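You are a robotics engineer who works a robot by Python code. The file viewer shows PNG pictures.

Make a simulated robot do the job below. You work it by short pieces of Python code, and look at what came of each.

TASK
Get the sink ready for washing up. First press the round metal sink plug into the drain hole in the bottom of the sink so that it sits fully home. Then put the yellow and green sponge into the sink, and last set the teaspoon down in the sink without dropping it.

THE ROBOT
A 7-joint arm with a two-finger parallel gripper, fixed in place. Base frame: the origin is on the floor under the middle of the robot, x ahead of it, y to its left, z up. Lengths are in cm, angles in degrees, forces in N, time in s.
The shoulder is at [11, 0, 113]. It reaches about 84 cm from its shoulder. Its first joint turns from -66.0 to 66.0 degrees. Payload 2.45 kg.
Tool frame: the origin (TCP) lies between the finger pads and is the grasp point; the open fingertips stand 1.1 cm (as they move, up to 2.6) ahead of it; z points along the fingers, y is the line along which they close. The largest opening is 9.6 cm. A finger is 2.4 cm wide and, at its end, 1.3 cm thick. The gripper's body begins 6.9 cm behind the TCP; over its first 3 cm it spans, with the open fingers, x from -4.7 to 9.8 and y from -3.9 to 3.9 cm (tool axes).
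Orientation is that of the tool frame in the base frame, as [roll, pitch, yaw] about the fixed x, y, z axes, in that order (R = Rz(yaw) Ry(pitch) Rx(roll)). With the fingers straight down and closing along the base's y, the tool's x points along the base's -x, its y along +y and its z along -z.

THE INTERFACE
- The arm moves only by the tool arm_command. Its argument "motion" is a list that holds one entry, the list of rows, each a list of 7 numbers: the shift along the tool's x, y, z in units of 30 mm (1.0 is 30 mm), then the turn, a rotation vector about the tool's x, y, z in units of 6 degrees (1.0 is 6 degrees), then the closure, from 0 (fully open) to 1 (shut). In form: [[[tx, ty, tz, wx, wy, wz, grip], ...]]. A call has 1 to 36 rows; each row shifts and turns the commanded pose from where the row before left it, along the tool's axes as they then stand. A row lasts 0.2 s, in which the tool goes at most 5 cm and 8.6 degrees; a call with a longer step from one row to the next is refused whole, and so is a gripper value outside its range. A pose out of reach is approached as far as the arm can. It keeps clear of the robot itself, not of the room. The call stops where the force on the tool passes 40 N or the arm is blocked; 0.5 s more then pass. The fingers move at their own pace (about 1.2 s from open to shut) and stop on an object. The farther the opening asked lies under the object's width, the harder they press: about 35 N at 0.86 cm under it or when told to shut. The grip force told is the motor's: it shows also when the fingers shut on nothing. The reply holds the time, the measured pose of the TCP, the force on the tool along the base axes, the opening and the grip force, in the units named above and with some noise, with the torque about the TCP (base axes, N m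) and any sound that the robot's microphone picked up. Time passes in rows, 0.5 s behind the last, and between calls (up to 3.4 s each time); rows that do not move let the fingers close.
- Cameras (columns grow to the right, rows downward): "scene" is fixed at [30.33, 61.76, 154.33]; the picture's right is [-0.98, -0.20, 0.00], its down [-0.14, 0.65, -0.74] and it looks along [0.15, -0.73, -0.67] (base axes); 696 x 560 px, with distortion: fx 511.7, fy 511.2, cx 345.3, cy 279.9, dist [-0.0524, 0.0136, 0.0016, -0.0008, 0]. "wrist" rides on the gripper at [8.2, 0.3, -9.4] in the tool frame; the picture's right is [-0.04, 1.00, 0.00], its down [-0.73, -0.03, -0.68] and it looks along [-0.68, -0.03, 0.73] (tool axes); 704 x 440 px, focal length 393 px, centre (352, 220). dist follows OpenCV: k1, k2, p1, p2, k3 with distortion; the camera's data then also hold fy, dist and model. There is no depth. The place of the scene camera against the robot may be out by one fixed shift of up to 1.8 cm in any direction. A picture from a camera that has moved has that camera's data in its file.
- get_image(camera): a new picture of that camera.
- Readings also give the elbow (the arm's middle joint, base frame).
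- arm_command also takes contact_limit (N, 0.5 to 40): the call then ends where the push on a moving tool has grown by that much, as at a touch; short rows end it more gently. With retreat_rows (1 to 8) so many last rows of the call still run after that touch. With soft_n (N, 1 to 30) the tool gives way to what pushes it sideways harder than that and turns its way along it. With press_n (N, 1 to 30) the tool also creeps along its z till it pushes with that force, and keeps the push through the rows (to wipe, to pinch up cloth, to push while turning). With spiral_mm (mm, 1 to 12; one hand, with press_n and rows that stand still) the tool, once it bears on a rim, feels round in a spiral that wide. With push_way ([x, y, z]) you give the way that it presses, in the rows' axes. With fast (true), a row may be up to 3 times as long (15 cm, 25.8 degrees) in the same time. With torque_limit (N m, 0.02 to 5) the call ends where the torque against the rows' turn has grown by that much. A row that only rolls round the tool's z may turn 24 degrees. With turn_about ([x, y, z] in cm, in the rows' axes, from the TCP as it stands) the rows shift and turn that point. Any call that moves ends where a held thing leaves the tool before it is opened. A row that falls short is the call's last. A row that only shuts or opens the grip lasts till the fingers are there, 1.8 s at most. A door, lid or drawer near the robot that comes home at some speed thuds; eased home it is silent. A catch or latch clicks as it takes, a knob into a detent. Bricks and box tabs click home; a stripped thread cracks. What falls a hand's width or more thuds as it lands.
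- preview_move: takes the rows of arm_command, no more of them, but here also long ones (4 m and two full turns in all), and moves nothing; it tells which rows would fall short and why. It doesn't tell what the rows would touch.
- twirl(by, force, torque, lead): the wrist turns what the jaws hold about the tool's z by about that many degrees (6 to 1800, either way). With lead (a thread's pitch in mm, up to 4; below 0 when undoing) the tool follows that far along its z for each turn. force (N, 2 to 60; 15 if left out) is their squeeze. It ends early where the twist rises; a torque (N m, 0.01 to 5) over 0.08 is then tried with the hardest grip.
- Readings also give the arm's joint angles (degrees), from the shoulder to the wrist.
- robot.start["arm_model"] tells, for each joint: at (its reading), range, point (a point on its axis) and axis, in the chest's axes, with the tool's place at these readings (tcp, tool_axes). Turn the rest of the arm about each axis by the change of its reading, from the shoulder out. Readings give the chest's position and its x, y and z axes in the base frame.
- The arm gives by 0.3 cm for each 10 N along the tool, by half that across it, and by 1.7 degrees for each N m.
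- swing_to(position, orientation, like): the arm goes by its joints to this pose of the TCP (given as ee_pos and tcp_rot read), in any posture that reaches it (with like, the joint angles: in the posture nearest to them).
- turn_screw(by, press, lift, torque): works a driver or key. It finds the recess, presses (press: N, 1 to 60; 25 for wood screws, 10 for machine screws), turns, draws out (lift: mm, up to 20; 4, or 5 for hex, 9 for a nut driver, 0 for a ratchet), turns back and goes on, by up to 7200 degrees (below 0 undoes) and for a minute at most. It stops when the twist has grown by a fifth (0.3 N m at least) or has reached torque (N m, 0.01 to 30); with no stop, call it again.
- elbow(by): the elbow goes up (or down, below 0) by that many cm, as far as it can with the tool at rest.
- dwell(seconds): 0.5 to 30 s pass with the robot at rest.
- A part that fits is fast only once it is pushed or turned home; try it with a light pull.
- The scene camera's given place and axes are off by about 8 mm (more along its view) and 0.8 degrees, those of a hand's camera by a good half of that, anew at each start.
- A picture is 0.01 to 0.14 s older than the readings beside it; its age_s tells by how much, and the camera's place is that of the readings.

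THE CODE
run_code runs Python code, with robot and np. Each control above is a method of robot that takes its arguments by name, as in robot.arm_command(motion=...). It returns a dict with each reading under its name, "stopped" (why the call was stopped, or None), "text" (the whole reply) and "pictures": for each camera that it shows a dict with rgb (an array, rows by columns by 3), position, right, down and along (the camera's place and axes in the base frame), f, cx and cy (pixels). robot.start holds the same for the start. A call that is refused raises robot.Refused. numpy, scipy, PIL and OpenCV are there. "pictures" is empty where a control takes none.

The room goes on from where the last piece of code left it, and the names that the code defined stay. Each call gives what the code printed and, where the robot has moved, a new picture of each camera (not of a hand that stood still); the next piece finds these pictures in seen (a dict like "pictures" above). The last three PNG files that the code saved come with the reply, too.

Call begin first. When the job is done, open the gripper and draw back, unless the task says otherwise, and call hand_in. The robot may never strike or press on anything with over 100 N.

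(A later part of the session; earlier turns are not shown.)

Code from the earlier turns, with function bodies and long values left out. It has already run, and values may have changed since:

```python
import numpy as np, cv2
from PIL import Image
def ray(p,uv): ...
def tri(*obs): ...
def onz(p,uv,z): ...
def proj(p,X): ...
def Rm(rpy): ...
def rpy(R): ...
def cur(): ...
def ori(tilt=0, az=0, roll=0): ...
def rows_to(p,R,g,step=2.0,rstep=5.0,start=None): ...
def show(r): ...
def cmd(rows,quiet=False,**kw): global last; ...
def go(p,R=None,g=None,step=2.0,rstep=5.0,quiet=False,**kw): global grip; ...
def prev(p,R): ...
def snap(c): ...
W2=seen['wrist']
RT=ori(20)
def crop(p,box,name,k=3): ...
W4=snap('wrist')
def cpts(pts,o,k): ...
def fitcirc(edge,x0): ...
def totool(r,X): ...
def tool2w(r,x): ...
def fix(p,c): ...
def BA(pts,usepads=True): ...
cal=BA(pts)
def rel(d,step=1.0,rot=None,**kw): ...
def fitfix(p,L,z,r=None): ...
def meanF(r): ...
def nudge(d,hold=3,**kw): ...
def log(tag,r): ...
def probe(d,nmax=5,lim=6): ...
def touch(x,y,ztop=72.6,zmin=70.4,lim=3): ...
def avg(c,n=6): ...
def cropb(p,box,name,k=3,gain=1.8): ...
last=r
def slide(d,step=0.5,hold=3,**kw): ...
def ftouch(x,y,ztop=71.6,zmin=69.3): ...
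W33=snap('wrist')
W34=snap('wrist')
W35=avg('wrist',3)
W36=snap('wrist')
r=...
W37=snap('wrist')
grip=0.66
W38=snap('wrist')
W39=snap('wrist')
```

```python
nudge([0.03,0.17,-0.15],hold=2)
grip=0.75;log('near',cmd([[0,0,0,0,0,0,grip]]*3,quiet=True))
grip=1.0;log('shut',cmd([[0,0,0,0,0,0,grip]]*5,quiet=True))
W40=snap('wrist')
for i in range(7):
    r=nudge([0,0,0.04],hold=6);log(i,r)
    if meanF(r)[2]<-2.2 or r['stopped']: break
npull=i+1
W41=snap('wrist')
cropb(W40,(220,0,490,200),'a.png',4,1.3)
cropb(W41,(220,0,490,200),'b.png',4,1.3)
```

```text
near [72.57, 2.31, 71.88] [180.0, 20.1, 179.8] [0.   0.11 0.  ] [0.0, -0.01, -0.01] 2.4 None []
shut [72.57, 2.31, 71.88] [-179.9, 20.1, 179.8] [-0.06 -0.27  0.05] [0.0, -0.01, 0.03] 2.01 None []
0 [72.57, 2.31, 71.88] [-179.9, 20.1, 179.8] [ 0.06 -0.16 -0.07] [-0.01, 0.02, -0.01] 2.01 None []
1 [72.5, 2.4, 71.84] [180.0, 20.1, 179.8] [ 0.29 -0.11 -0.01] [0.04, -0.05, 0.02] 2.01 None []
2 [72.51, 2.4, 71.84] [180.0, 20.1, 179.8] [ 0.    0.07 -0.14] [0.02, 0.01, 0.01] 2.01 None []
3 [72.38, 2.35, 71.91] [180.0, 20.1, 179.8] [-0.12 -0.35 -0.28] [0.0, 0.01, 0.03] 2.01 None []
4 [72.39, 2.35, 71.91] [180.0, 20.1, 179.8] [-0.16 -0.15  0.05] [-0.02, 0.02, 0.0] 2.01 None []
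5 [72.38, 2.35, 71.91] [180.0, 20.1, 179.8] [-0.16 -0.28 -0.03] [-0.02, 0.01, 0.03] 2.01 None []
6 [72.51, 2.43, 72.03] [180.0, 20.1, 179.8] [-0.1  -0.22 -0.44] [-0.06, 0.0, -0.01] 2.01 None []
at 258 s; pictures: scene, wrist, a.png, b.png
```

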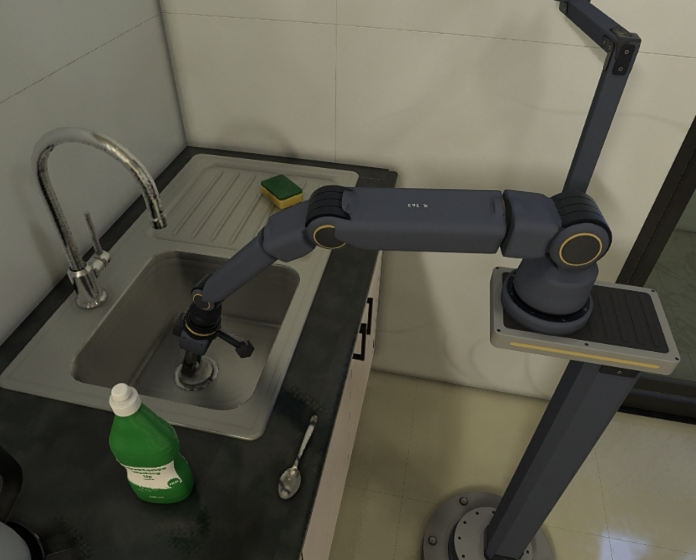

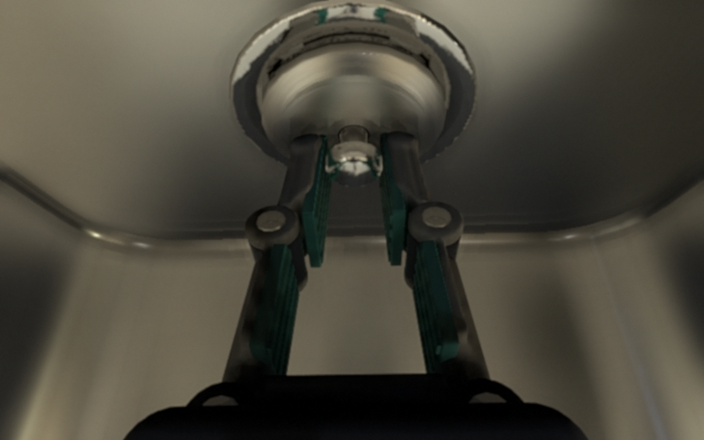

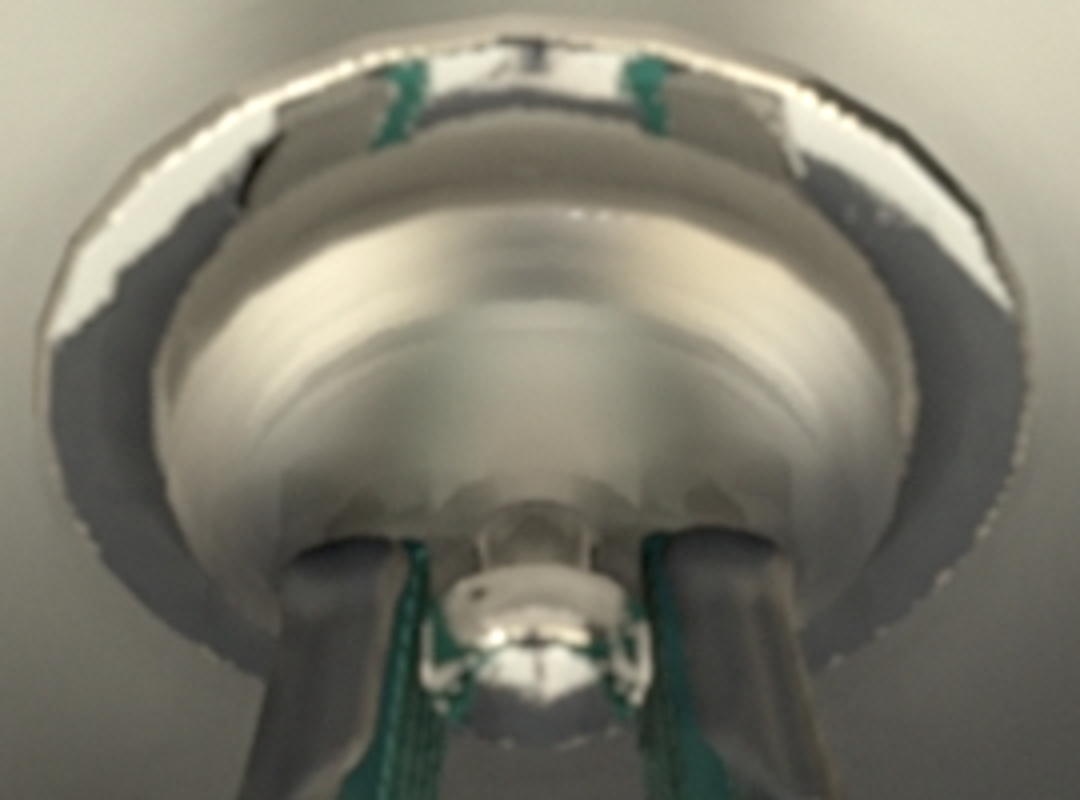

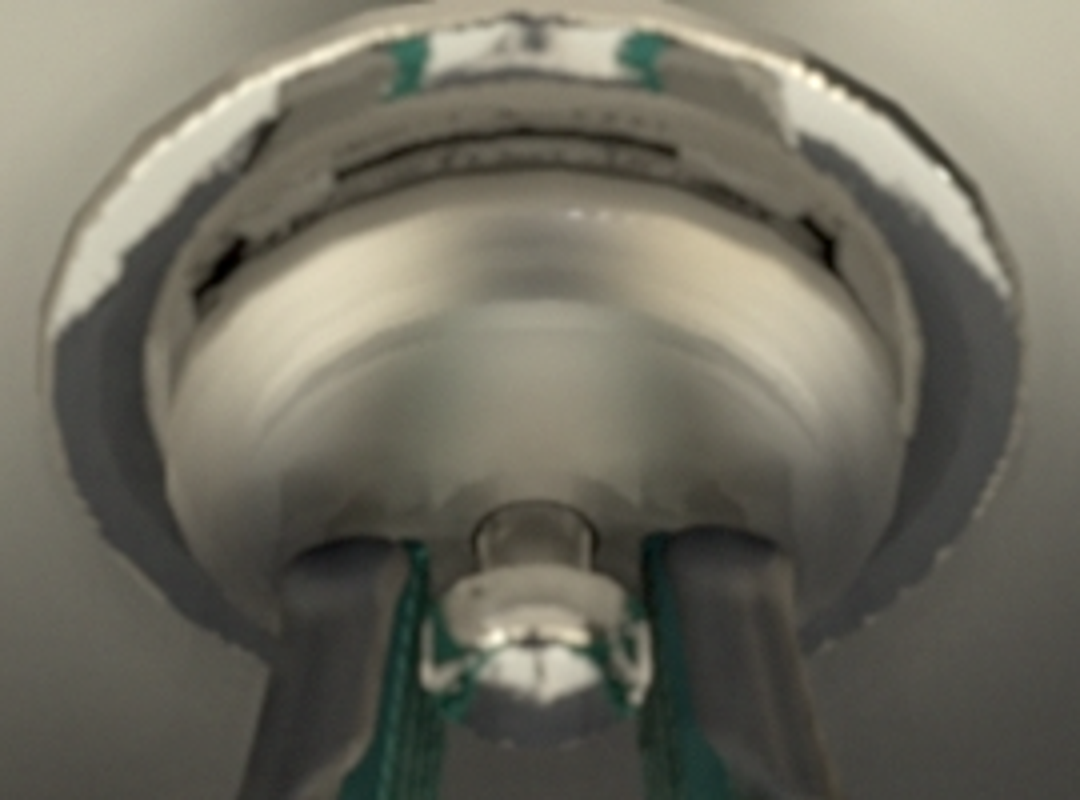

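```python
log('down',nudge([0,0,-0.28],hold=5))
for i in range(3):
    if meanF(last)[2]<0.3: log('down',nudge([0,0,-0.04],hold=5))
W42=snap('wrist')
grip=0.66;log('open',cmd([[0,0,0,0,0,0,grip]]*3,quiet=True))
log('up',slide([-0.95,0.03,2.9],step=0.6))
W43=snap('wrist')
grip=1.0;log('shut',cmd([[0,0,0,0,0,0,grip]]*2,quiet=True))
r=slide([0,0,-2.2],step=0.12,hold=0,contact_limit=2.5);log('down',r)
tot=np.zeros(3)
if r['stopped']:
    for i in range(14):
        d=np.array([-0.07,0,-0.2])*(1 if meanF(r)[2]<27 else 0.5)
        r=nudge(d,hold=4);tot+=d;log(i,r)
        if meanF(r)[2]>33.5 or r['stopped']: break
    if not r['stopped']:
        r=robot.dwell(seconds=1.5);last=r;log('hold',r)
        log('off',slide(-tot*[0.8,1,1],step=0.3,hold=1))
    log('up',slide([0,0,1.5],step=0.4,hold=0))
grip=0.5;cmd([[0,0,0,0,0,0,grip]]*2,quiet=True)
log('back',slide([-2,0,0],step=1,hold=1))
W44=avg('wrist',3);S44=avg('scene',5);r44=dict(last)
cropb(W42,(220,0,490,200),'a.png',3,1.3)
cropb(W44,(220,0,490,200),'b.png',4,1.3)
cropb(S44,(166,348,226,398),'c.png',18,1.6)
```

```text
down [72.63, 2.44, 71.73] [180.0, 20.1, 179.8] [-0.24  0.38 -0.52] [-0.02, 0.0, 0.0] 2.01 None []
down [72.63, 2.44, 71.73] [180.0, 20.1, 179.8] [ 0.01 -0.14 -0.74] [-0.02, 0.04, 0.01] 2.01 None []
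down [72.64, 2.44, 71.71] [180.0, 20.1, 179.8] [-0.4   0.21  1.44] [0.0, 0.01, 0.05] 2.01 None []
open [72.64, 2.44, 71.71] [180.0, 20.1, 179.8] [0.33 0.26 0.71] [0.01, -0.01, -0.01] 3.26 None []
up [71.64, 2.49, 74.67] [180.0, 20.1, 179.8] [ 0.05  0.03 -0.23] [0.0, -0.01, 0.03] 3.26 None []
shut [71.61, 2.39, 74.58] [180.0, 20.1, 179.8] [ 0.01  0.2  -0.06] [-0.02, 0.03, 0.03] 0.0 None []
down [71.63, 2.34, 73.19] [180.0, 20.1, 179.8] [-0.7  0.5  1.5] [-0.02, 0.01, 0.01] 0.0 stopped in row 13: the force on the tool changed by as much as was asked; the commanded pose now lies on the row's line, as far along as the tool got ["stopped in row 13: the force on the tool changed by as much as was asked; the commanded pose now lies on the row's line, as far along as the tool got"]
0 [71.6, 2.33, 73.16] [180.0, 20.1, 179.8] [-0.22  0.19  3.09] [0.01, -0.03, -0.01] 0.0 None []
1 [71.61, 2.33, 73.14] [180.0, 20.2, 179.8] [-1.26  0.31  7.34] [0.02, 0.03, 0.01] 0.0 None []
2 [71.6, 2.33, 73.14] [-180.0, 20.4, 179.7] [-0.48  0.68  8.79] [0.01, 0.02, -0.04] 0.0 None []
3 [71.6, 2.37, 73.34] [-180.0, 20.5, 179.8] [ 0.29  1.04 12.7 ] [0.01, -0.01, -0.04] 0.0 None []
4 [71.6, 2.37, 73.33] [-180.0, 20.6, 179.9] [-1.15 -0.64 16.61] [-0.02, 0.04, -0.02] 0.0 None []
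5 [71.59, 2.37, 73.33] [-179.9, 20.9, 179.9] [-0.31 -0.29 20.28] [-0.01, 0.06, -0.02] 0.0 None []
6 [71.58, 2.37, 73.33] [-179.9, 21.0, 179.8] [ 0.15  0.09 23.89] [-0.01, -0.02, 0.03] 0.0 None []
7 [71.57, 2.37, 73.33] [-179.9, 21.3, 179.7] [ 0.14  0.48 27.54] [-0.02, 0.01, 0.01] 0.0 None []
8 [71.57, 2.37, 73.33] [-179.9, 21.3, 179.7] [-0.66  0.26 29.66] [0.02, 0.0, 0.03] 0.0 None []
9 [71.57, 2.37, 73.32] [-179.9, 21.3, 179.7] [-1.33  0.35 31.58] [-0.02, 0.05, 0.02] 0.0 None []
10 [71.57, 2.37, 73.32] [-179.9, 21.3, 179.7] [-2.25  0.25 33.74] [0.01, 0.05, 0.01] 0.0 None []
hold [71.57, 2.37, 73.32] [-179.9, 21.3, 179.7] [-2.22  0.26 33.71] [0.01, 0.05, -0.03] 0.0 None []
off [71.47, 2.46, 73.42] [-179.8, 20.1, 179.8] [-0.2 -0.6  0.8] [0.0, 0.01, 0.03] 0.0 None []
up [71.45, 2.53, 74.98] [-179.9, 20.1, 179.8] [-1.   0.1  0.2] [0.0, 0.02, 0.01] 0.0 None []
back [69.42, 2.38, 74.88] [-179.9, 20.1, 179.8] [-0.2 -0.3 -0.1] [0.02, 0.0, 0.01] 4.75 None []
at 288 s; pictures: scene, wrist, a.png, b.png, c.png
```

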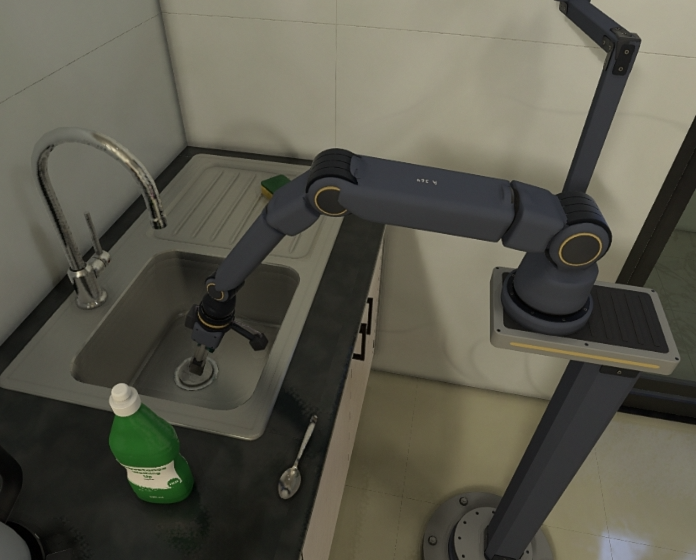

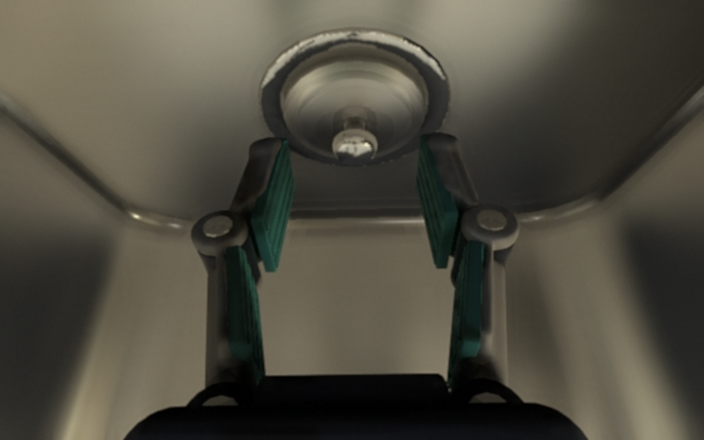

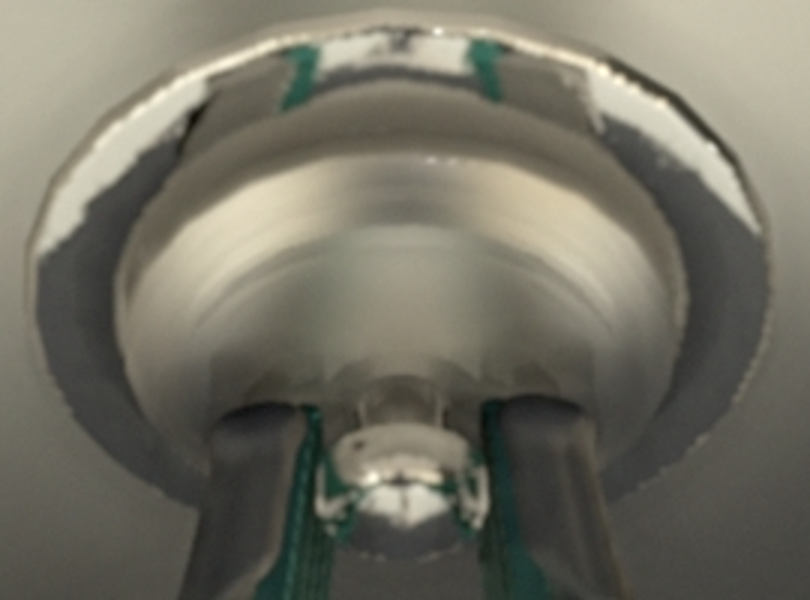

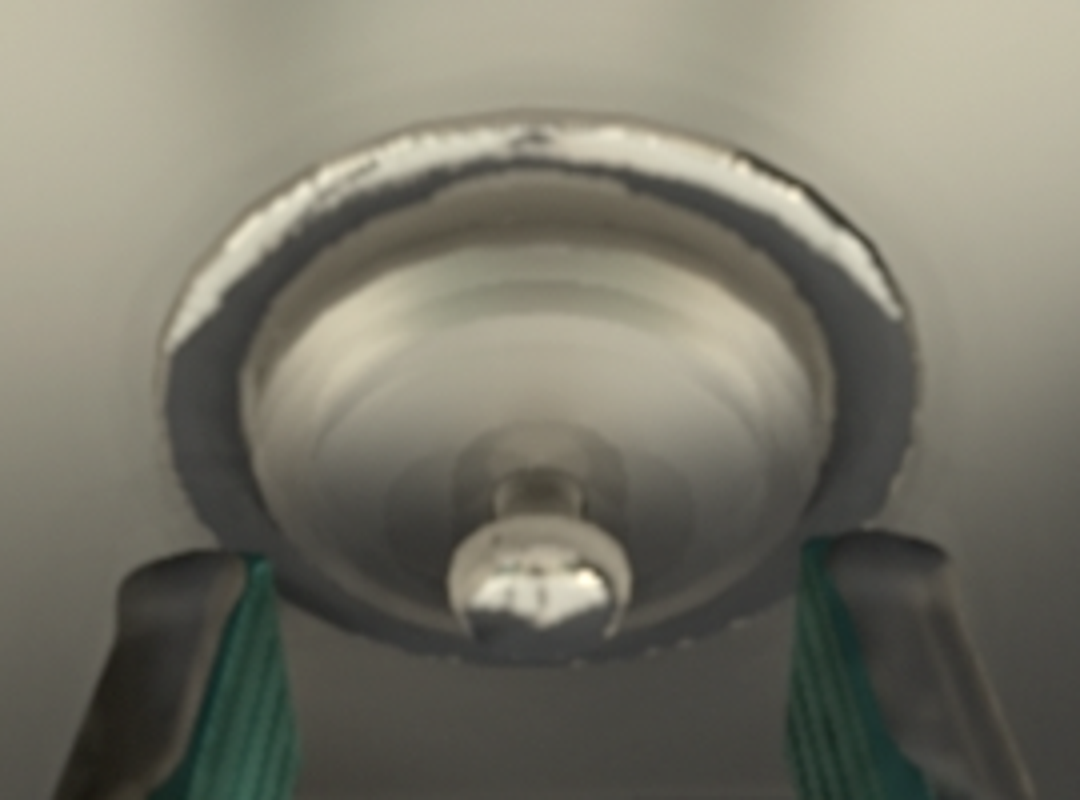

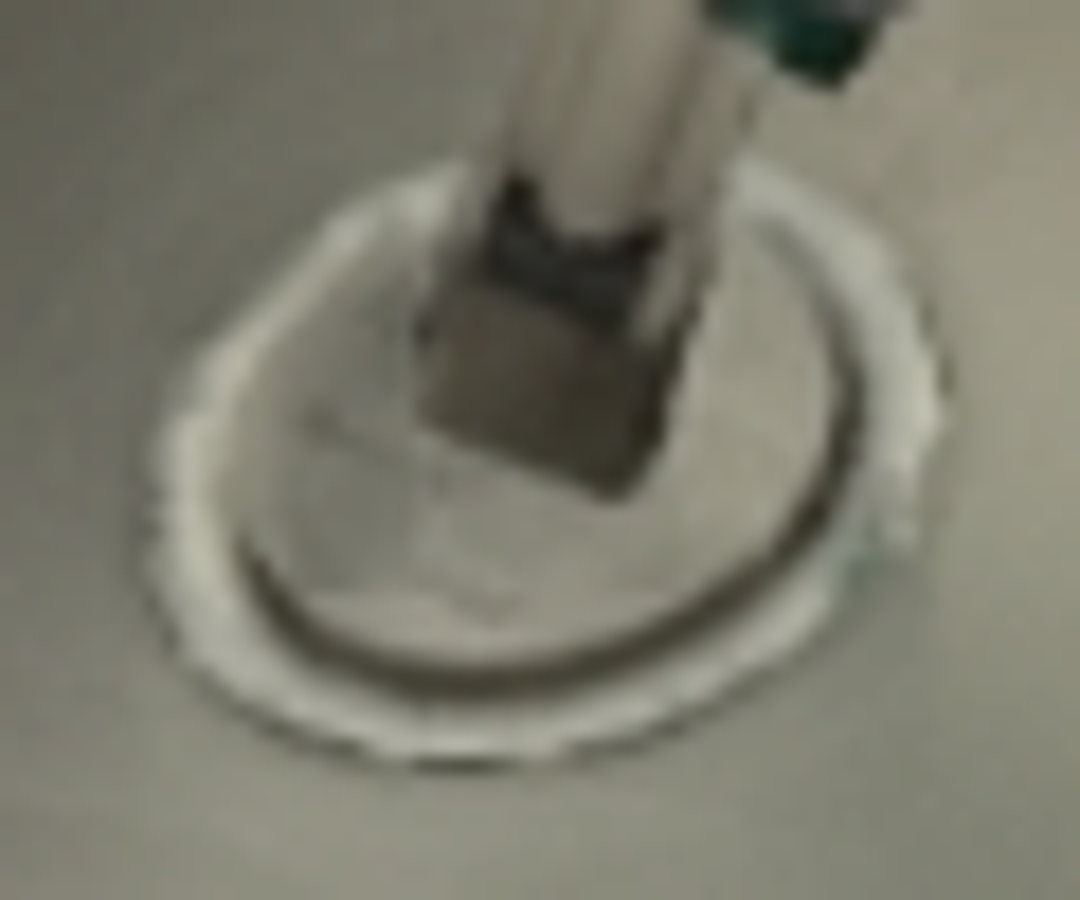

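```python
go([71.8,2.4,76.5],RT,step=1.0,quiet=True,contact_limit=6)
go([71.8,-6.3,78],RT,step=1.0,quiet=True,contact_limit=6)
go([71.3,-6.5,92],RT,step=1.0,contact_limit=6)
a=tri((fix(W2,cal),(143,146)),(fix(W4,cal),(29,170)));b=tri((fix(W2,cal),(109,209)),(fix(W4,cal),(16,243)))
print(a,b)
for uv in [(29,170),(176,209),(135,267),(16,243)]: print(onz(fix(W4,cal),uv,a[0][2]))
go([64,-18,99],RT,step=2.0,quiet=True)
go([57,-36,100],ori(10,-20),step=2.0,g=0.0)
W45=snap('wrist')
```

```text
t 299.6 pos [71.33, -6.39, 92.02] rot [-180.0, 19.9, 179.9] F [0.4, -0.1, 0.4] T [-0.03, -0.02, 0.0] w 4.75 ff 0.1 stopped None
   q [1.8, 56.3, -9.1, 72.5, 17.6, 32.6, -18.7] elbow [39.22, -1.43, 128.6]
   > joints allow a turn about the tool's z of: [220.0, -200.0]
(array([ 61.23, -39.99,  86.93]), array([0.1, 0.1])) (array([ 67.79, -45.67,  87.44]), array([0.07, 0.07]))
[ 61.16 -40.06  86.93]
[ 65.09 -35.11  86.93]
[ 73.53 -41.73  86.93]
[ 68.85 -46.79  86.93]
t 304.2 pos [56.97, -36.06, 100.15] rot [179.8, 10.1, 159.8] F [-0.1, 0.2, -0.3] T [0.01, -0.01, 0.0] w 9.6 ff 0.1 stopped None
   q [32.3, 51.2, -14.1, 64.2, 17.5, 56.9, -28.5] elbow [33.41, -14.8, 131.35]
   > joints allow a turn about the tool's z of: [220.0, -170.0]
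at 304 s; pictures: scene, wrist
```

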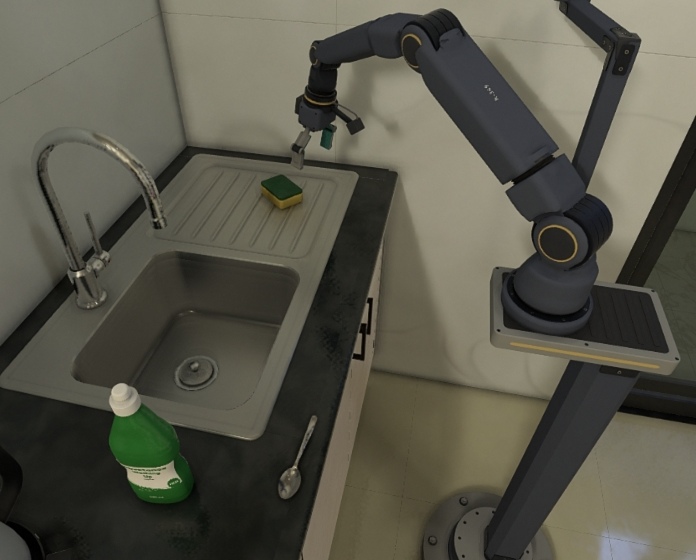

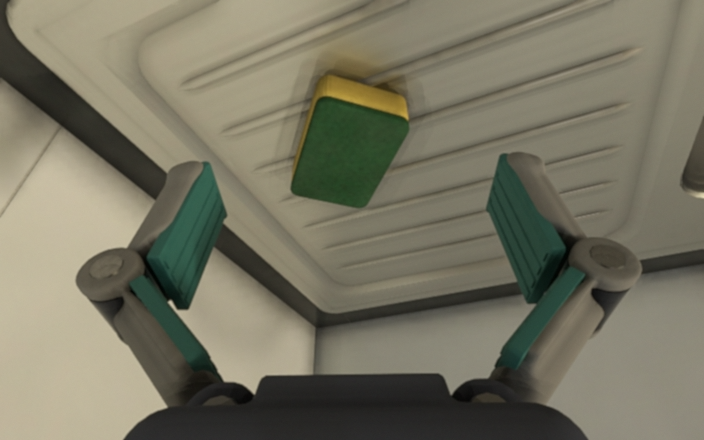

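```python
crop(W45,(270,60,430,220),'a.png',6)
C=fix(W45,cal)
c45=[(319,95),(412,121),(364,210),(289,193)]
c4=[(27,168),(178,209),(135,268),(15,244)]
P=[]
for a,b in zip(c45,c4):
    t=tri((C,a),(fix(W4,cal),b));print(t)
for z in (87.0,87.3):
    P=np.array([onz(C,a,z) for a in c45]);print(P,P.mean(0))
    e=P[2]-P[1]+P[3]-P[0];f=P[1]-P[0]+P[2]-P[3]
    print('len',np.linalg.norm(e)/2,'az',np.degrees(np.arctan2(e[1],e[0])),'wid',np.linalg.norm(f)/2,np.degrees(np.arctan2(f[1],f[0]))-90)
print('wall corner',onz(C,(317,326),84))
```

```text
(array([ 60.91, -39.9 ,  87.02]), array([0.02, 0.02]))
(array([ 65.24, -35.05,  86.87]), array([0.03, 0.03]))
(array([ 72.64, -41.23,  87.31]), array([0.06, 0.06]))
(array([ 68.08, -46.05,  87.37]), array([0.03, 0.03]))
[[ 60.94 -39.9   87.  ]
 [ 65.17 -35.01  87.  ]
 [ 72.95 -41.39  87.  ]
 [ 68.48 -46.28  87.  ]] [ 66.89 -40.64  87.  ]
len 9.967018083867316 az -39.79461114363726 wid 6.539787450208369 -41.670499340379315
[[ 60.76 -39.79  87.3 ]
 [ 64.92 -34.98  87.3 ]
 [ 72.59 -41.27  87.3 ]
 [ 68.18 -46.08  87.3 ]] [ 66.61 -40.53  87.3 ]
len 9.825594504587205 az -39.7946111436372 wid 6.446993382699181 -41.67049934037926
wall corner [101.56 -60.09  84.  ]
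at 304 s; pictures: a.png
```

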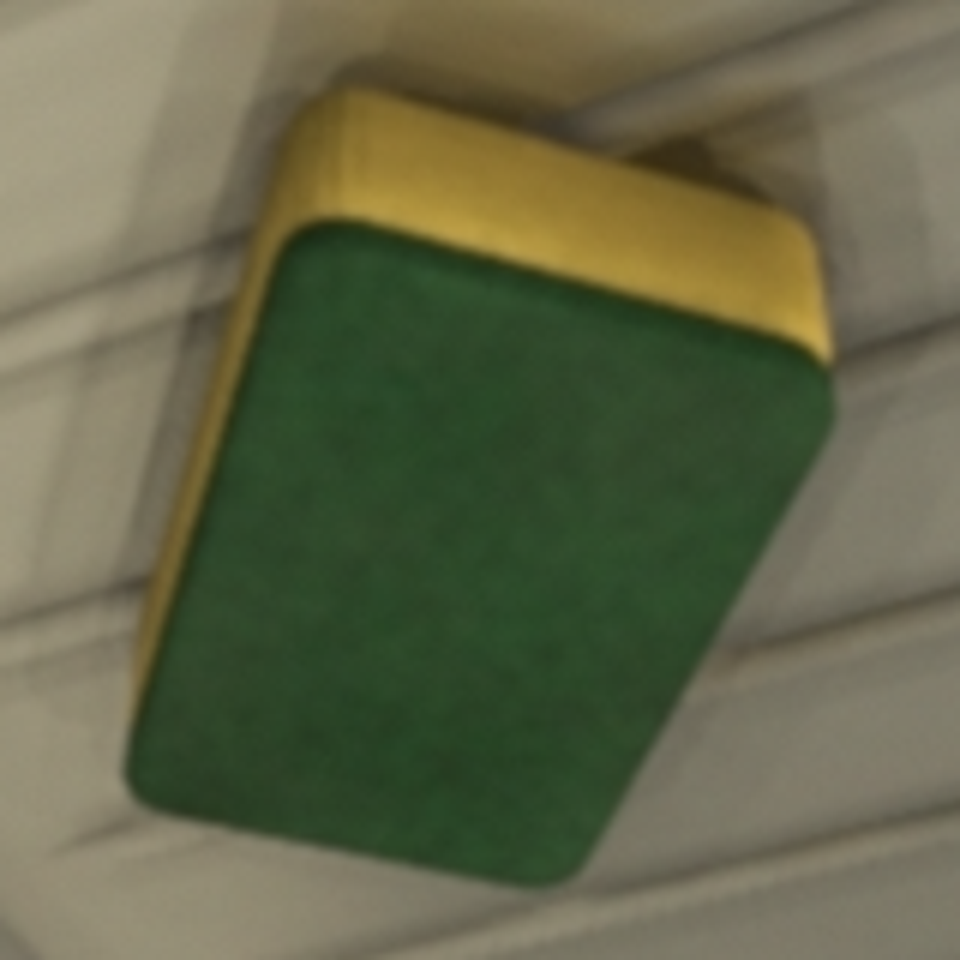

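```python
RS=ori(25,-40.5)
h=np.array([np.cos(np.radians(-40.5)),np.sin(np.radians(-40.5)),0])
ps=np.array([66.75,-40.6,87.6])-0.9*h
prev(ps,RS)
go(ps-6*RS[:,2],RS,step=1.5,g=0.05)
W46=snap('wrist')
C=fix(W46,cal)
im=W46['rgb'].copy()
for X in np.array([onz(fix(W45,cal),a,87.2) for a in c45]):
    u,v=proj(C,X);cv2.circle(im,(int(u),int(v)),3,(255,0,0),-1)
Image.fromarray(im).resize((1408,880)).save('a.png')
```

```text
every row is in reach
t 306.2 pos [64.13, -38.24, 92.95] rot [-179.7, 24.9, 139.4] F [0.0, -0.5, -1.0] T [-0.05, 0.0, 0.0] w 9.09 ff 0.1 stopped None
   q [25.6, 63.0, -19.4, 60.3, 23.0, 34.9, -6.5] elbow [37.84, -13.86, 125.31]
   > joints allow a turn about the tool's z of: [200.0, -200.0]
at 306 s; pictures: scene, wrist, a.png
```

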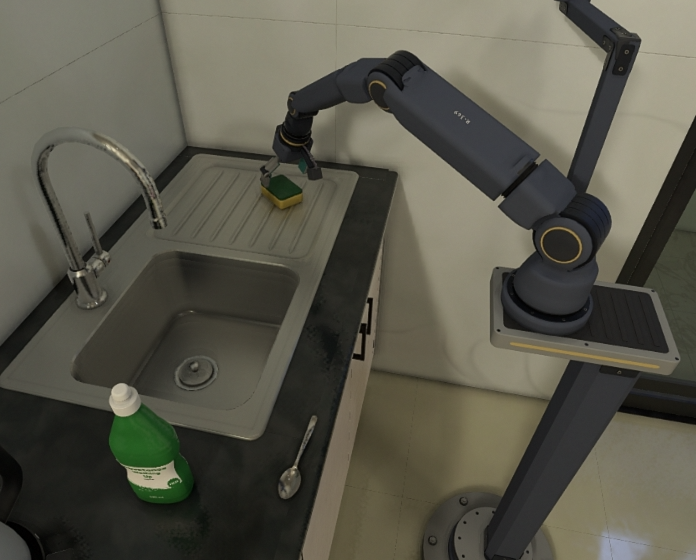

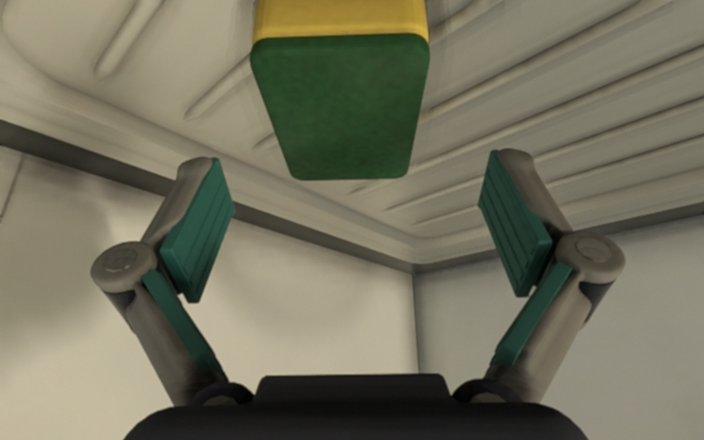

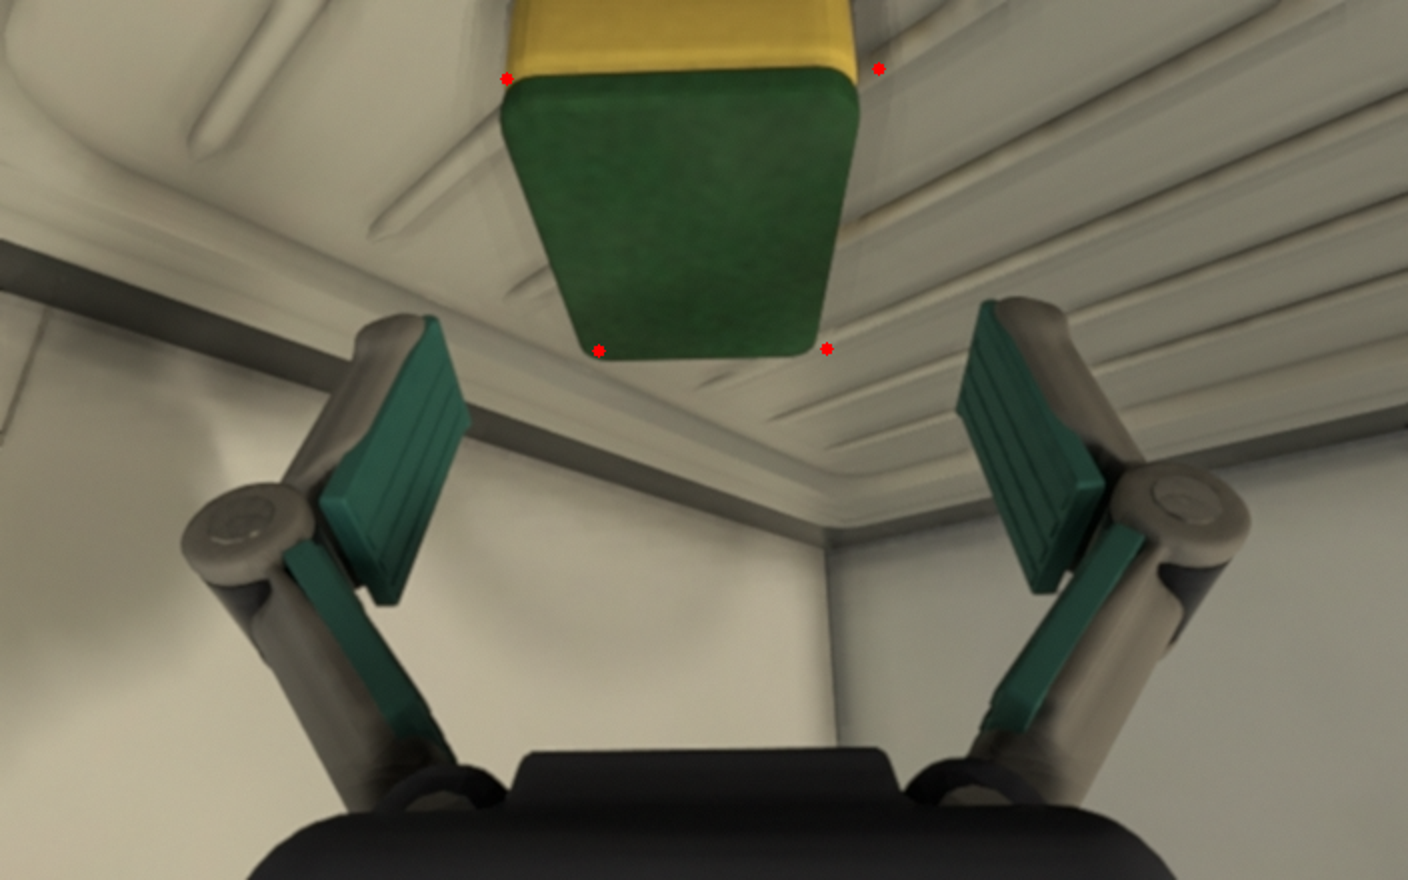

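```python
P=np.array([onz(C,a,87.2) for a in [(247,39),(432,33),(407,177),(293,181)]]);print(P,P.mean(0))
ps=P.mean(0)+[0,0,0.4]-0.9*h;print(ps)
go(ps,RS,step=0.6,contact_limit=4)
W47=snap('wrist')
if not last['stopped']:
    for w in (7.2,6.6,6.1,5.7,5.3):
        grip=1-w/9.6;r=cmd([[0,0,0,0,0,0,grip]]*3,quiet=True);log(w,r);print('  ff',r['finger_force'])
        if r['finger_force']>8: break
Image.fromarray(W47['rgb']).save('a.png')
```

```text
[[ 60.64 -39.97  87.2 ]
 [ 64.78 -35.16  87.2 ]
 [ 72.69 -41.74  87.2 ]
 [ 68.44 -46.94  87.2 ]] [ 66.64 -40.95  87.2 ]
[ 65.96 -40.37  87.6 ]
t 308.9 pos [65.87, -40.52, 87.61] rot [-179.9, 25.0, 139.5] F [0.2, 0.1, 0.0] T [0.04, -0.02, -0.04] w 9.09 ff 0.0 stopped None
   q [28.9, 74.9, -18.8, 45.3, 23.1, 37.2, -5.1] elbow [38.54, -15.93, 118.82]
   > joints allow a turn about the tool's z of: [190.0, -190.0]
7.2 [65.87, -40.5, 87.57] [-179.9, 25.0, 139.5] [-0.04  0.2  -0.38] [0.0, 0.01, -0.01] 7.21 None []
  ff 0.1
6.6 [65.87, -40.51, 87.57] [-179.9, 25.0, 139.5] [0.07 0.06 0.1 ] [0.02, -0.03, -0.03] 6.61 None []
  ff 0.0
6.1 [65.87, -40.5, 87.6] [-179.9, 25.0, 139.5] [-0.11 -0.04  0.46] [0.02, 0.03, 0.01] 6.16 None []
  ff 1.6
5.7 [65.87, -40.5, 87.61] [-179.9, 25.1, 139.6] [-0.2   0.13  1.3 ] [-0.04, 0.01, 0.0] 5.78 None []
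  ff 3.2
5.3 [65.87, -40.5, 87.63] [-179.9, 25.1, 139.6] [-0.11  0.11  2.69] [0.01, -0.01, 0.01] 5.39 None []
  ff 5.0
at 315 s; pictures: scene, wrist, a.png
```

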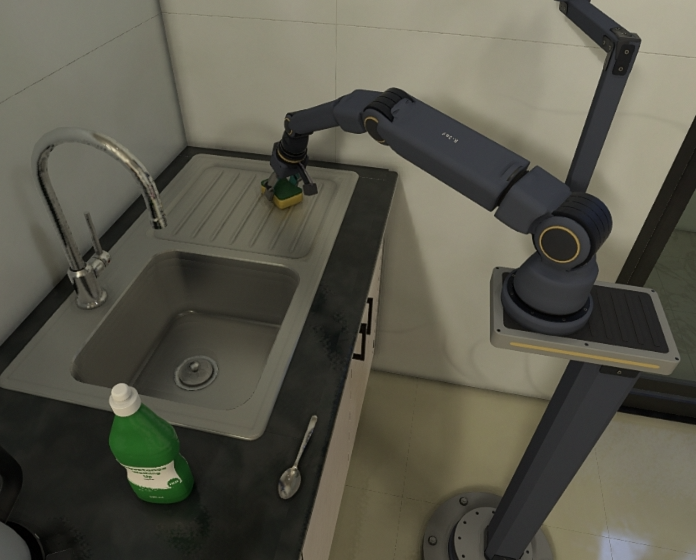

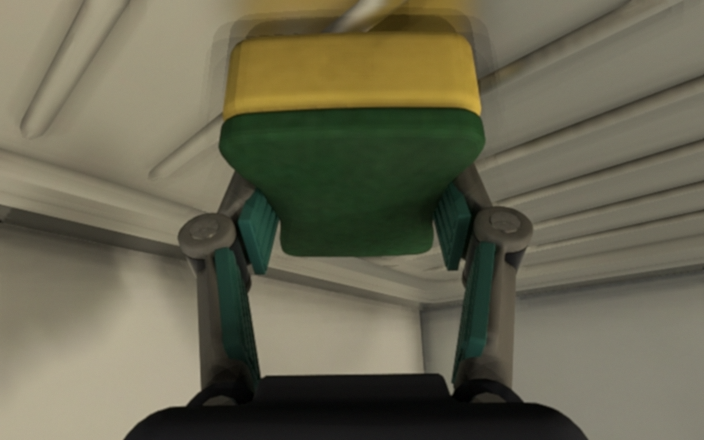

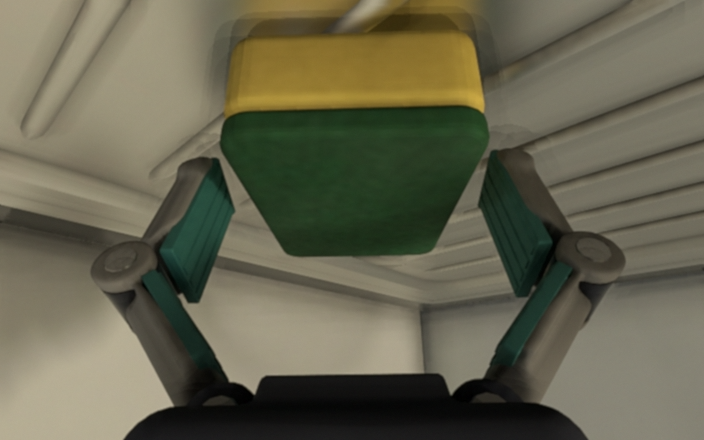

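```python
log('lift',slide([-1,1,5.5],step=0.8,hold=2))
W48=snap('wrist');Image.fromarray(W48['rgb']).save('a.png')
if last['grip_width']>4.5 and not last['stopped']:
    prev([69.3,-6.6,70.6],RS)
    go([69.3,-8,92.5],RS,step=1.8)
```

```text
lift [64.91, -39.47, 93.0] [-179.8, 25.1, 139.6] [ 0.19  0.05 -0.04] [0.02, 0.01, 0.02] 5.39 None []
every row is in reach
t 320.9 pos [69.33, -7.81, 92.59] rot [-179.8, 25.1, 139.6] F [-1.0, -0.4, 0.4] T [-0.02, -0.01, 0.01] w 5.39 ff 4.6 stopped None
   q [-17.6, 57.8, -33.4, 79.4, 22.0, 29.8, 25.9] elbow [38.73, 6.72, 127.91]
   > joints allow a turn about the tool's z of: [170.0, -250.0]
at 321 s; pictures: scene, wrist, a.png
```

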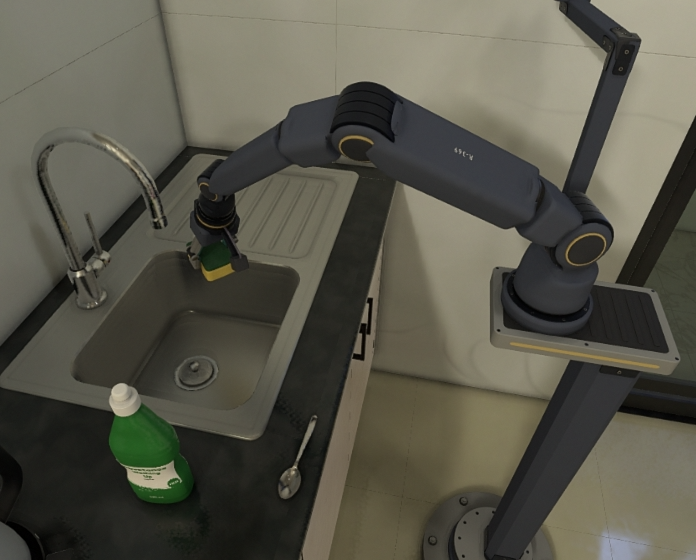

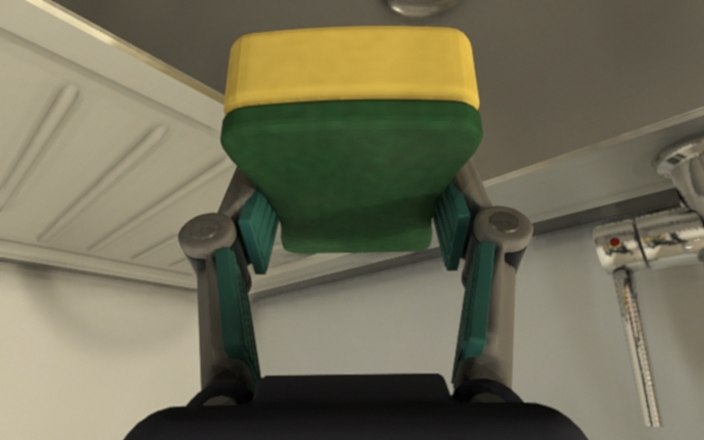

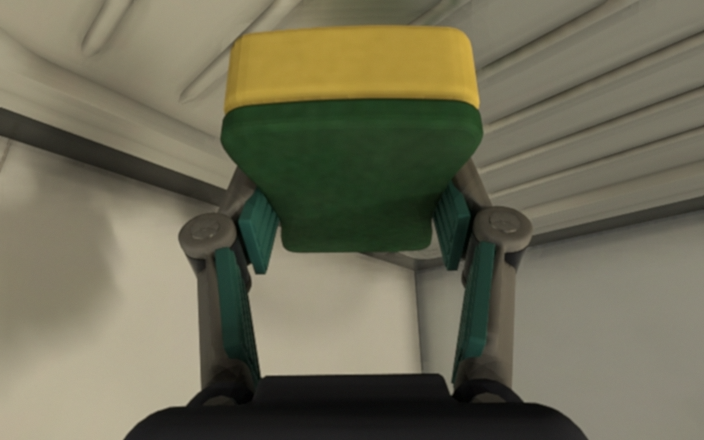

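```python
go([69.5,-6.6,88],RS,step=1.0,contact_limit=4,quiet=True)
if not last['stopped']: go([69.5,-6.6,74],RS,step=1.0,contact_limit=4)
else: show(last)
cropb(snap('scene'),(130,260,310,420),'a.png',6,1.5)
```

```text
t 329.1 pos [69.63, -6.59, 73.84] rot [179.7, 24.8, 139.5] F [-0.1, 0.0, 0.6] T [0.01, 0.01, 0.03] w 5.39 ff 4.6 stopped None
   q [-14.2, 82.9, -28.0, 65.5, 25.8, 18.6, 31.2] elbow [42.36, 6.57, 114.57]
   > joints allow a turn about the tool's z of: [160.0, -260.0]
at 329 s; pictures: scene, wrist, a.png
```

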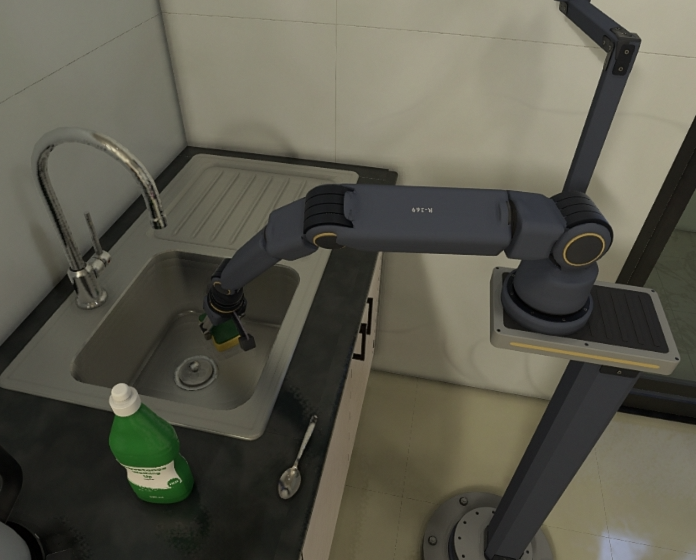

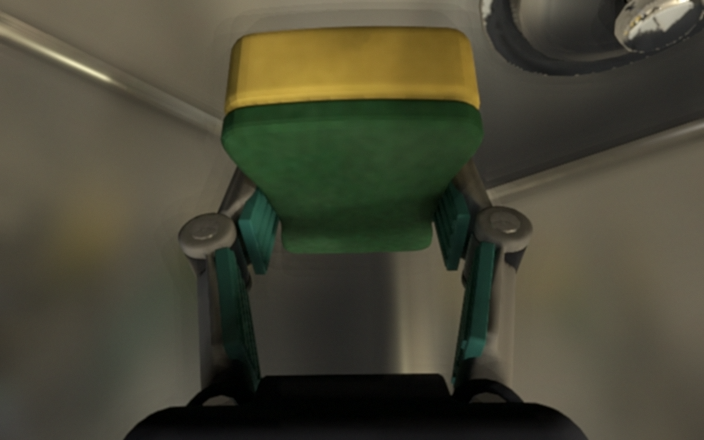

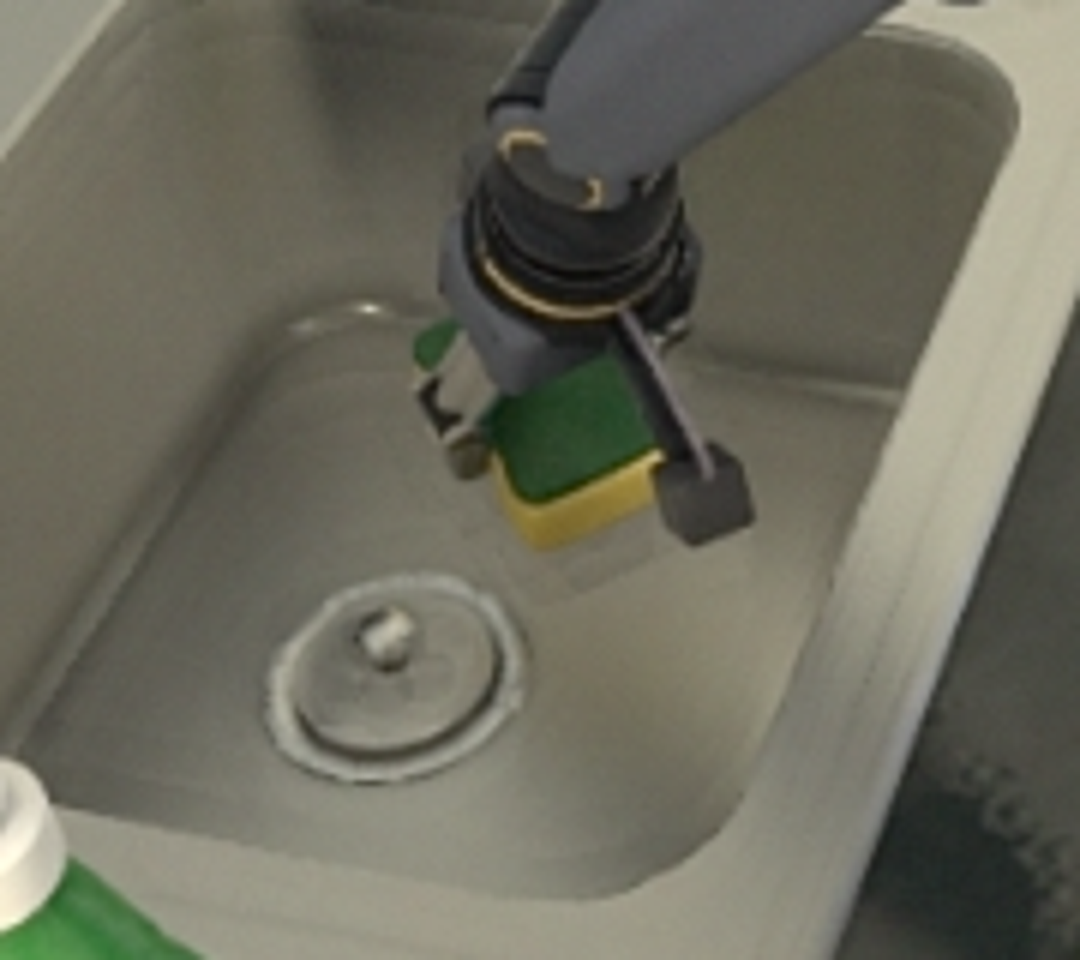

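```python
r=slide([0,-0.3,-3.4],step=0.2,hold=0,contact_limit=2.0);log('down',r)
log('rest',nudge([0,0,0]))
W49=snap('wrist');Image.fromarray(W49['rgb']).save('a.png')
if r['stopped'] or meanF(last)[2]>0.5:
    grip=1-7.6/9.6;log('open',cmd([[0,0,0,0,0,0,grip]]*3,quiet=True))
    log('up',slide([0,0,5],step=0.6,hold=1,contact_limit=4))
cropb(snap('scene'),(130,260,310,420),'b.png',6,1.5)
```

```text
down [69.59, -6.79, 70.85] [179.9, 25.2, 139.6] [0.  0.9 2.3] [-0.02, 0.0, 0.01] 5.39 stopped in row 18: the force on the tool changed by as much as was asked; the commanded pose now lies on the row's line, as far along as the tool got ["stopped in row 18: the force on the tool changed by as much as was asked; the commanded pose now lies on the row's line, as far along as the tool got"]
rest [69.59, -6.79, 70.85] [179.9, 25.2, 139.6] [-0.06  0.26  1.23] [0.01, -0.01, -0.01] 5.39 None []
open [69.59, -6.79, 70.85] [179.9, 25.2, 139.6] [0.17 0.21 0.45] [0.0, 0.02, 0.0] 7.59 None []
up [69.64, -6.84, 75.81] [179.9, 25.2, 139.6] [ 0.3 -0.2 -0.7] [-0.02, -0.01, 0.0] 7.59 None []
at 338 s; pictures: scene, wrist, a.png, b.png
```

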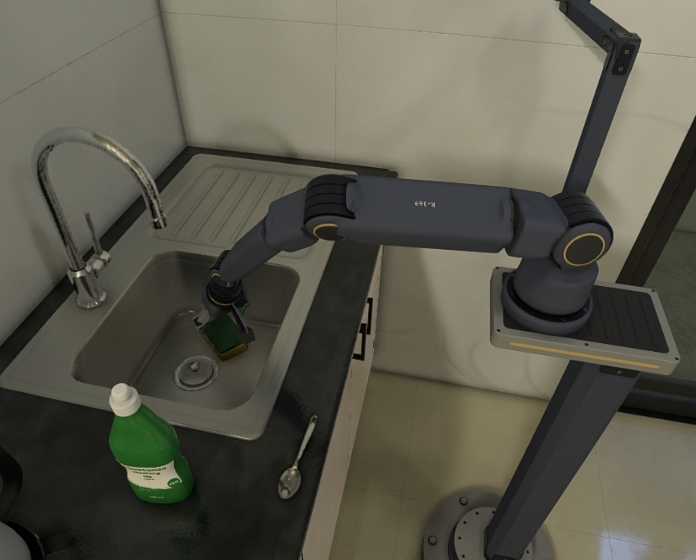

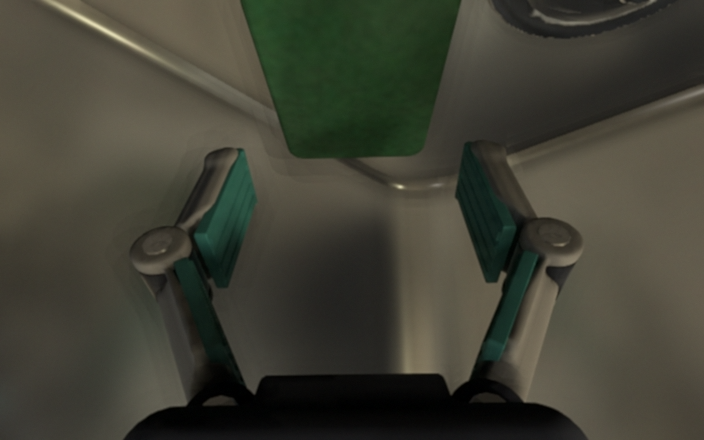

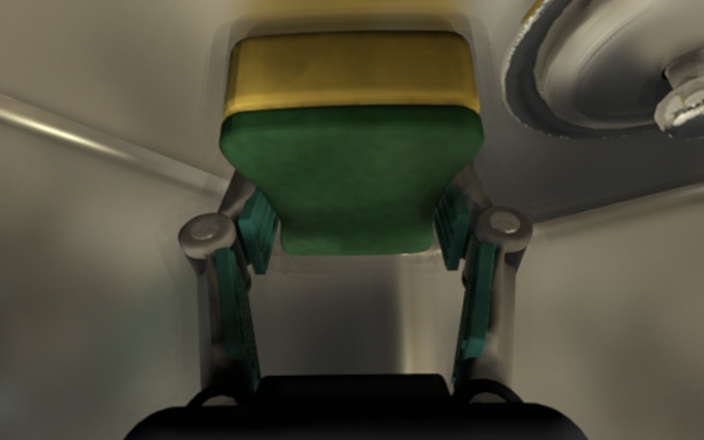

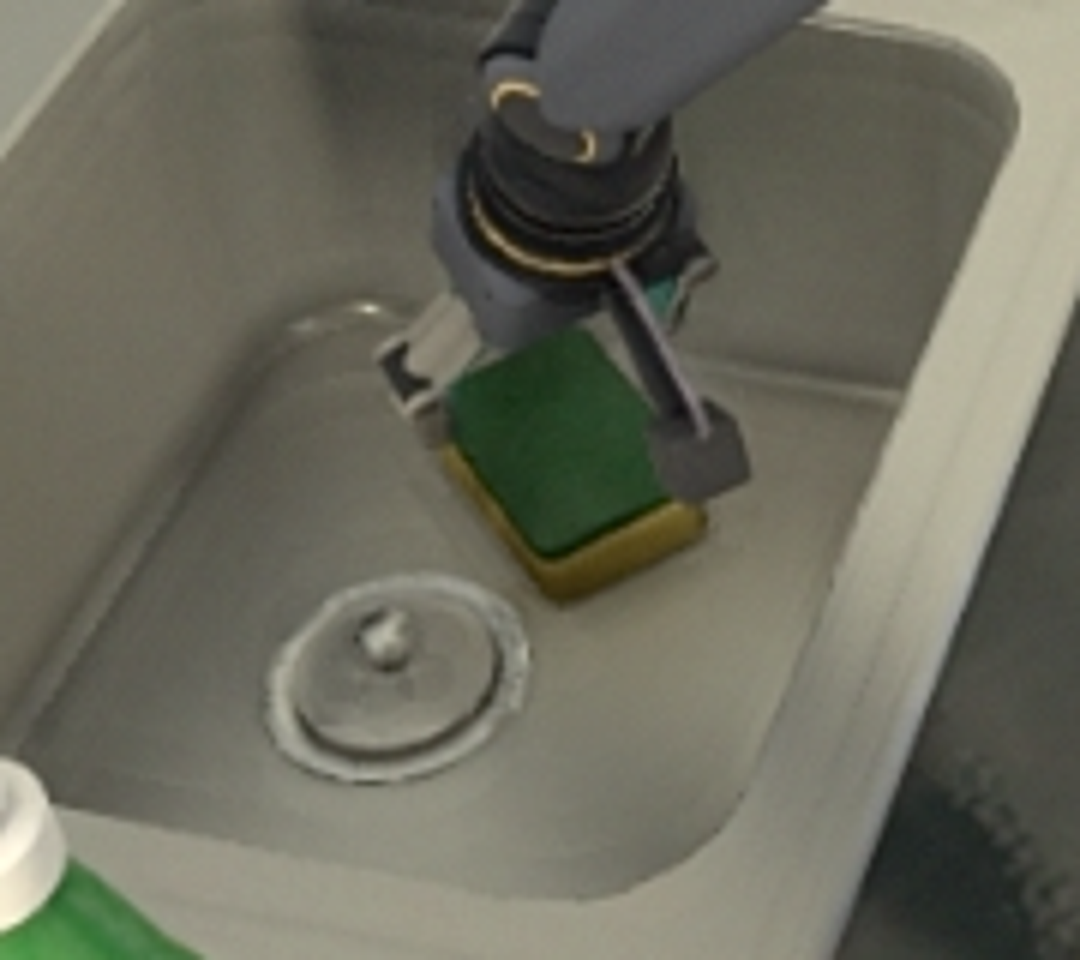

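```python
go([69.5,-6.8,92],RS,step=1.0,contact_limit=6,quiet=True)
print(last['stopped'])
go([58,-4,99],ori(10,-20),step=2.0,quiet=True)
go([45,10,99],ori(0,0),step=2.5,quiet=True,g=0.0)
go([38,24,93],ori(0,0),step=2.0)
W50=avg('wrist',3)
crop(W50,(220,90,490,230),'a.png',5)
```

```text
None
t 351.2 pos [38.18, 24.06, 92.9] rot [179.8, -0.3, -179.9] F [-0.1, -0.3, 0.3] T [-0.03, 0.03, 0.0] w 9.6 ff 0.1 stopped None
   q [-51.3, 31.7, -11.8, 119.1, 13.0, 30.4, 29.9] elbow [23.73, 14.55, 139.03]
   > joints allow a turn about the tool's z of: [150.0, -270.0]
at 351 s; pictures: scene, wrist, a.png
```

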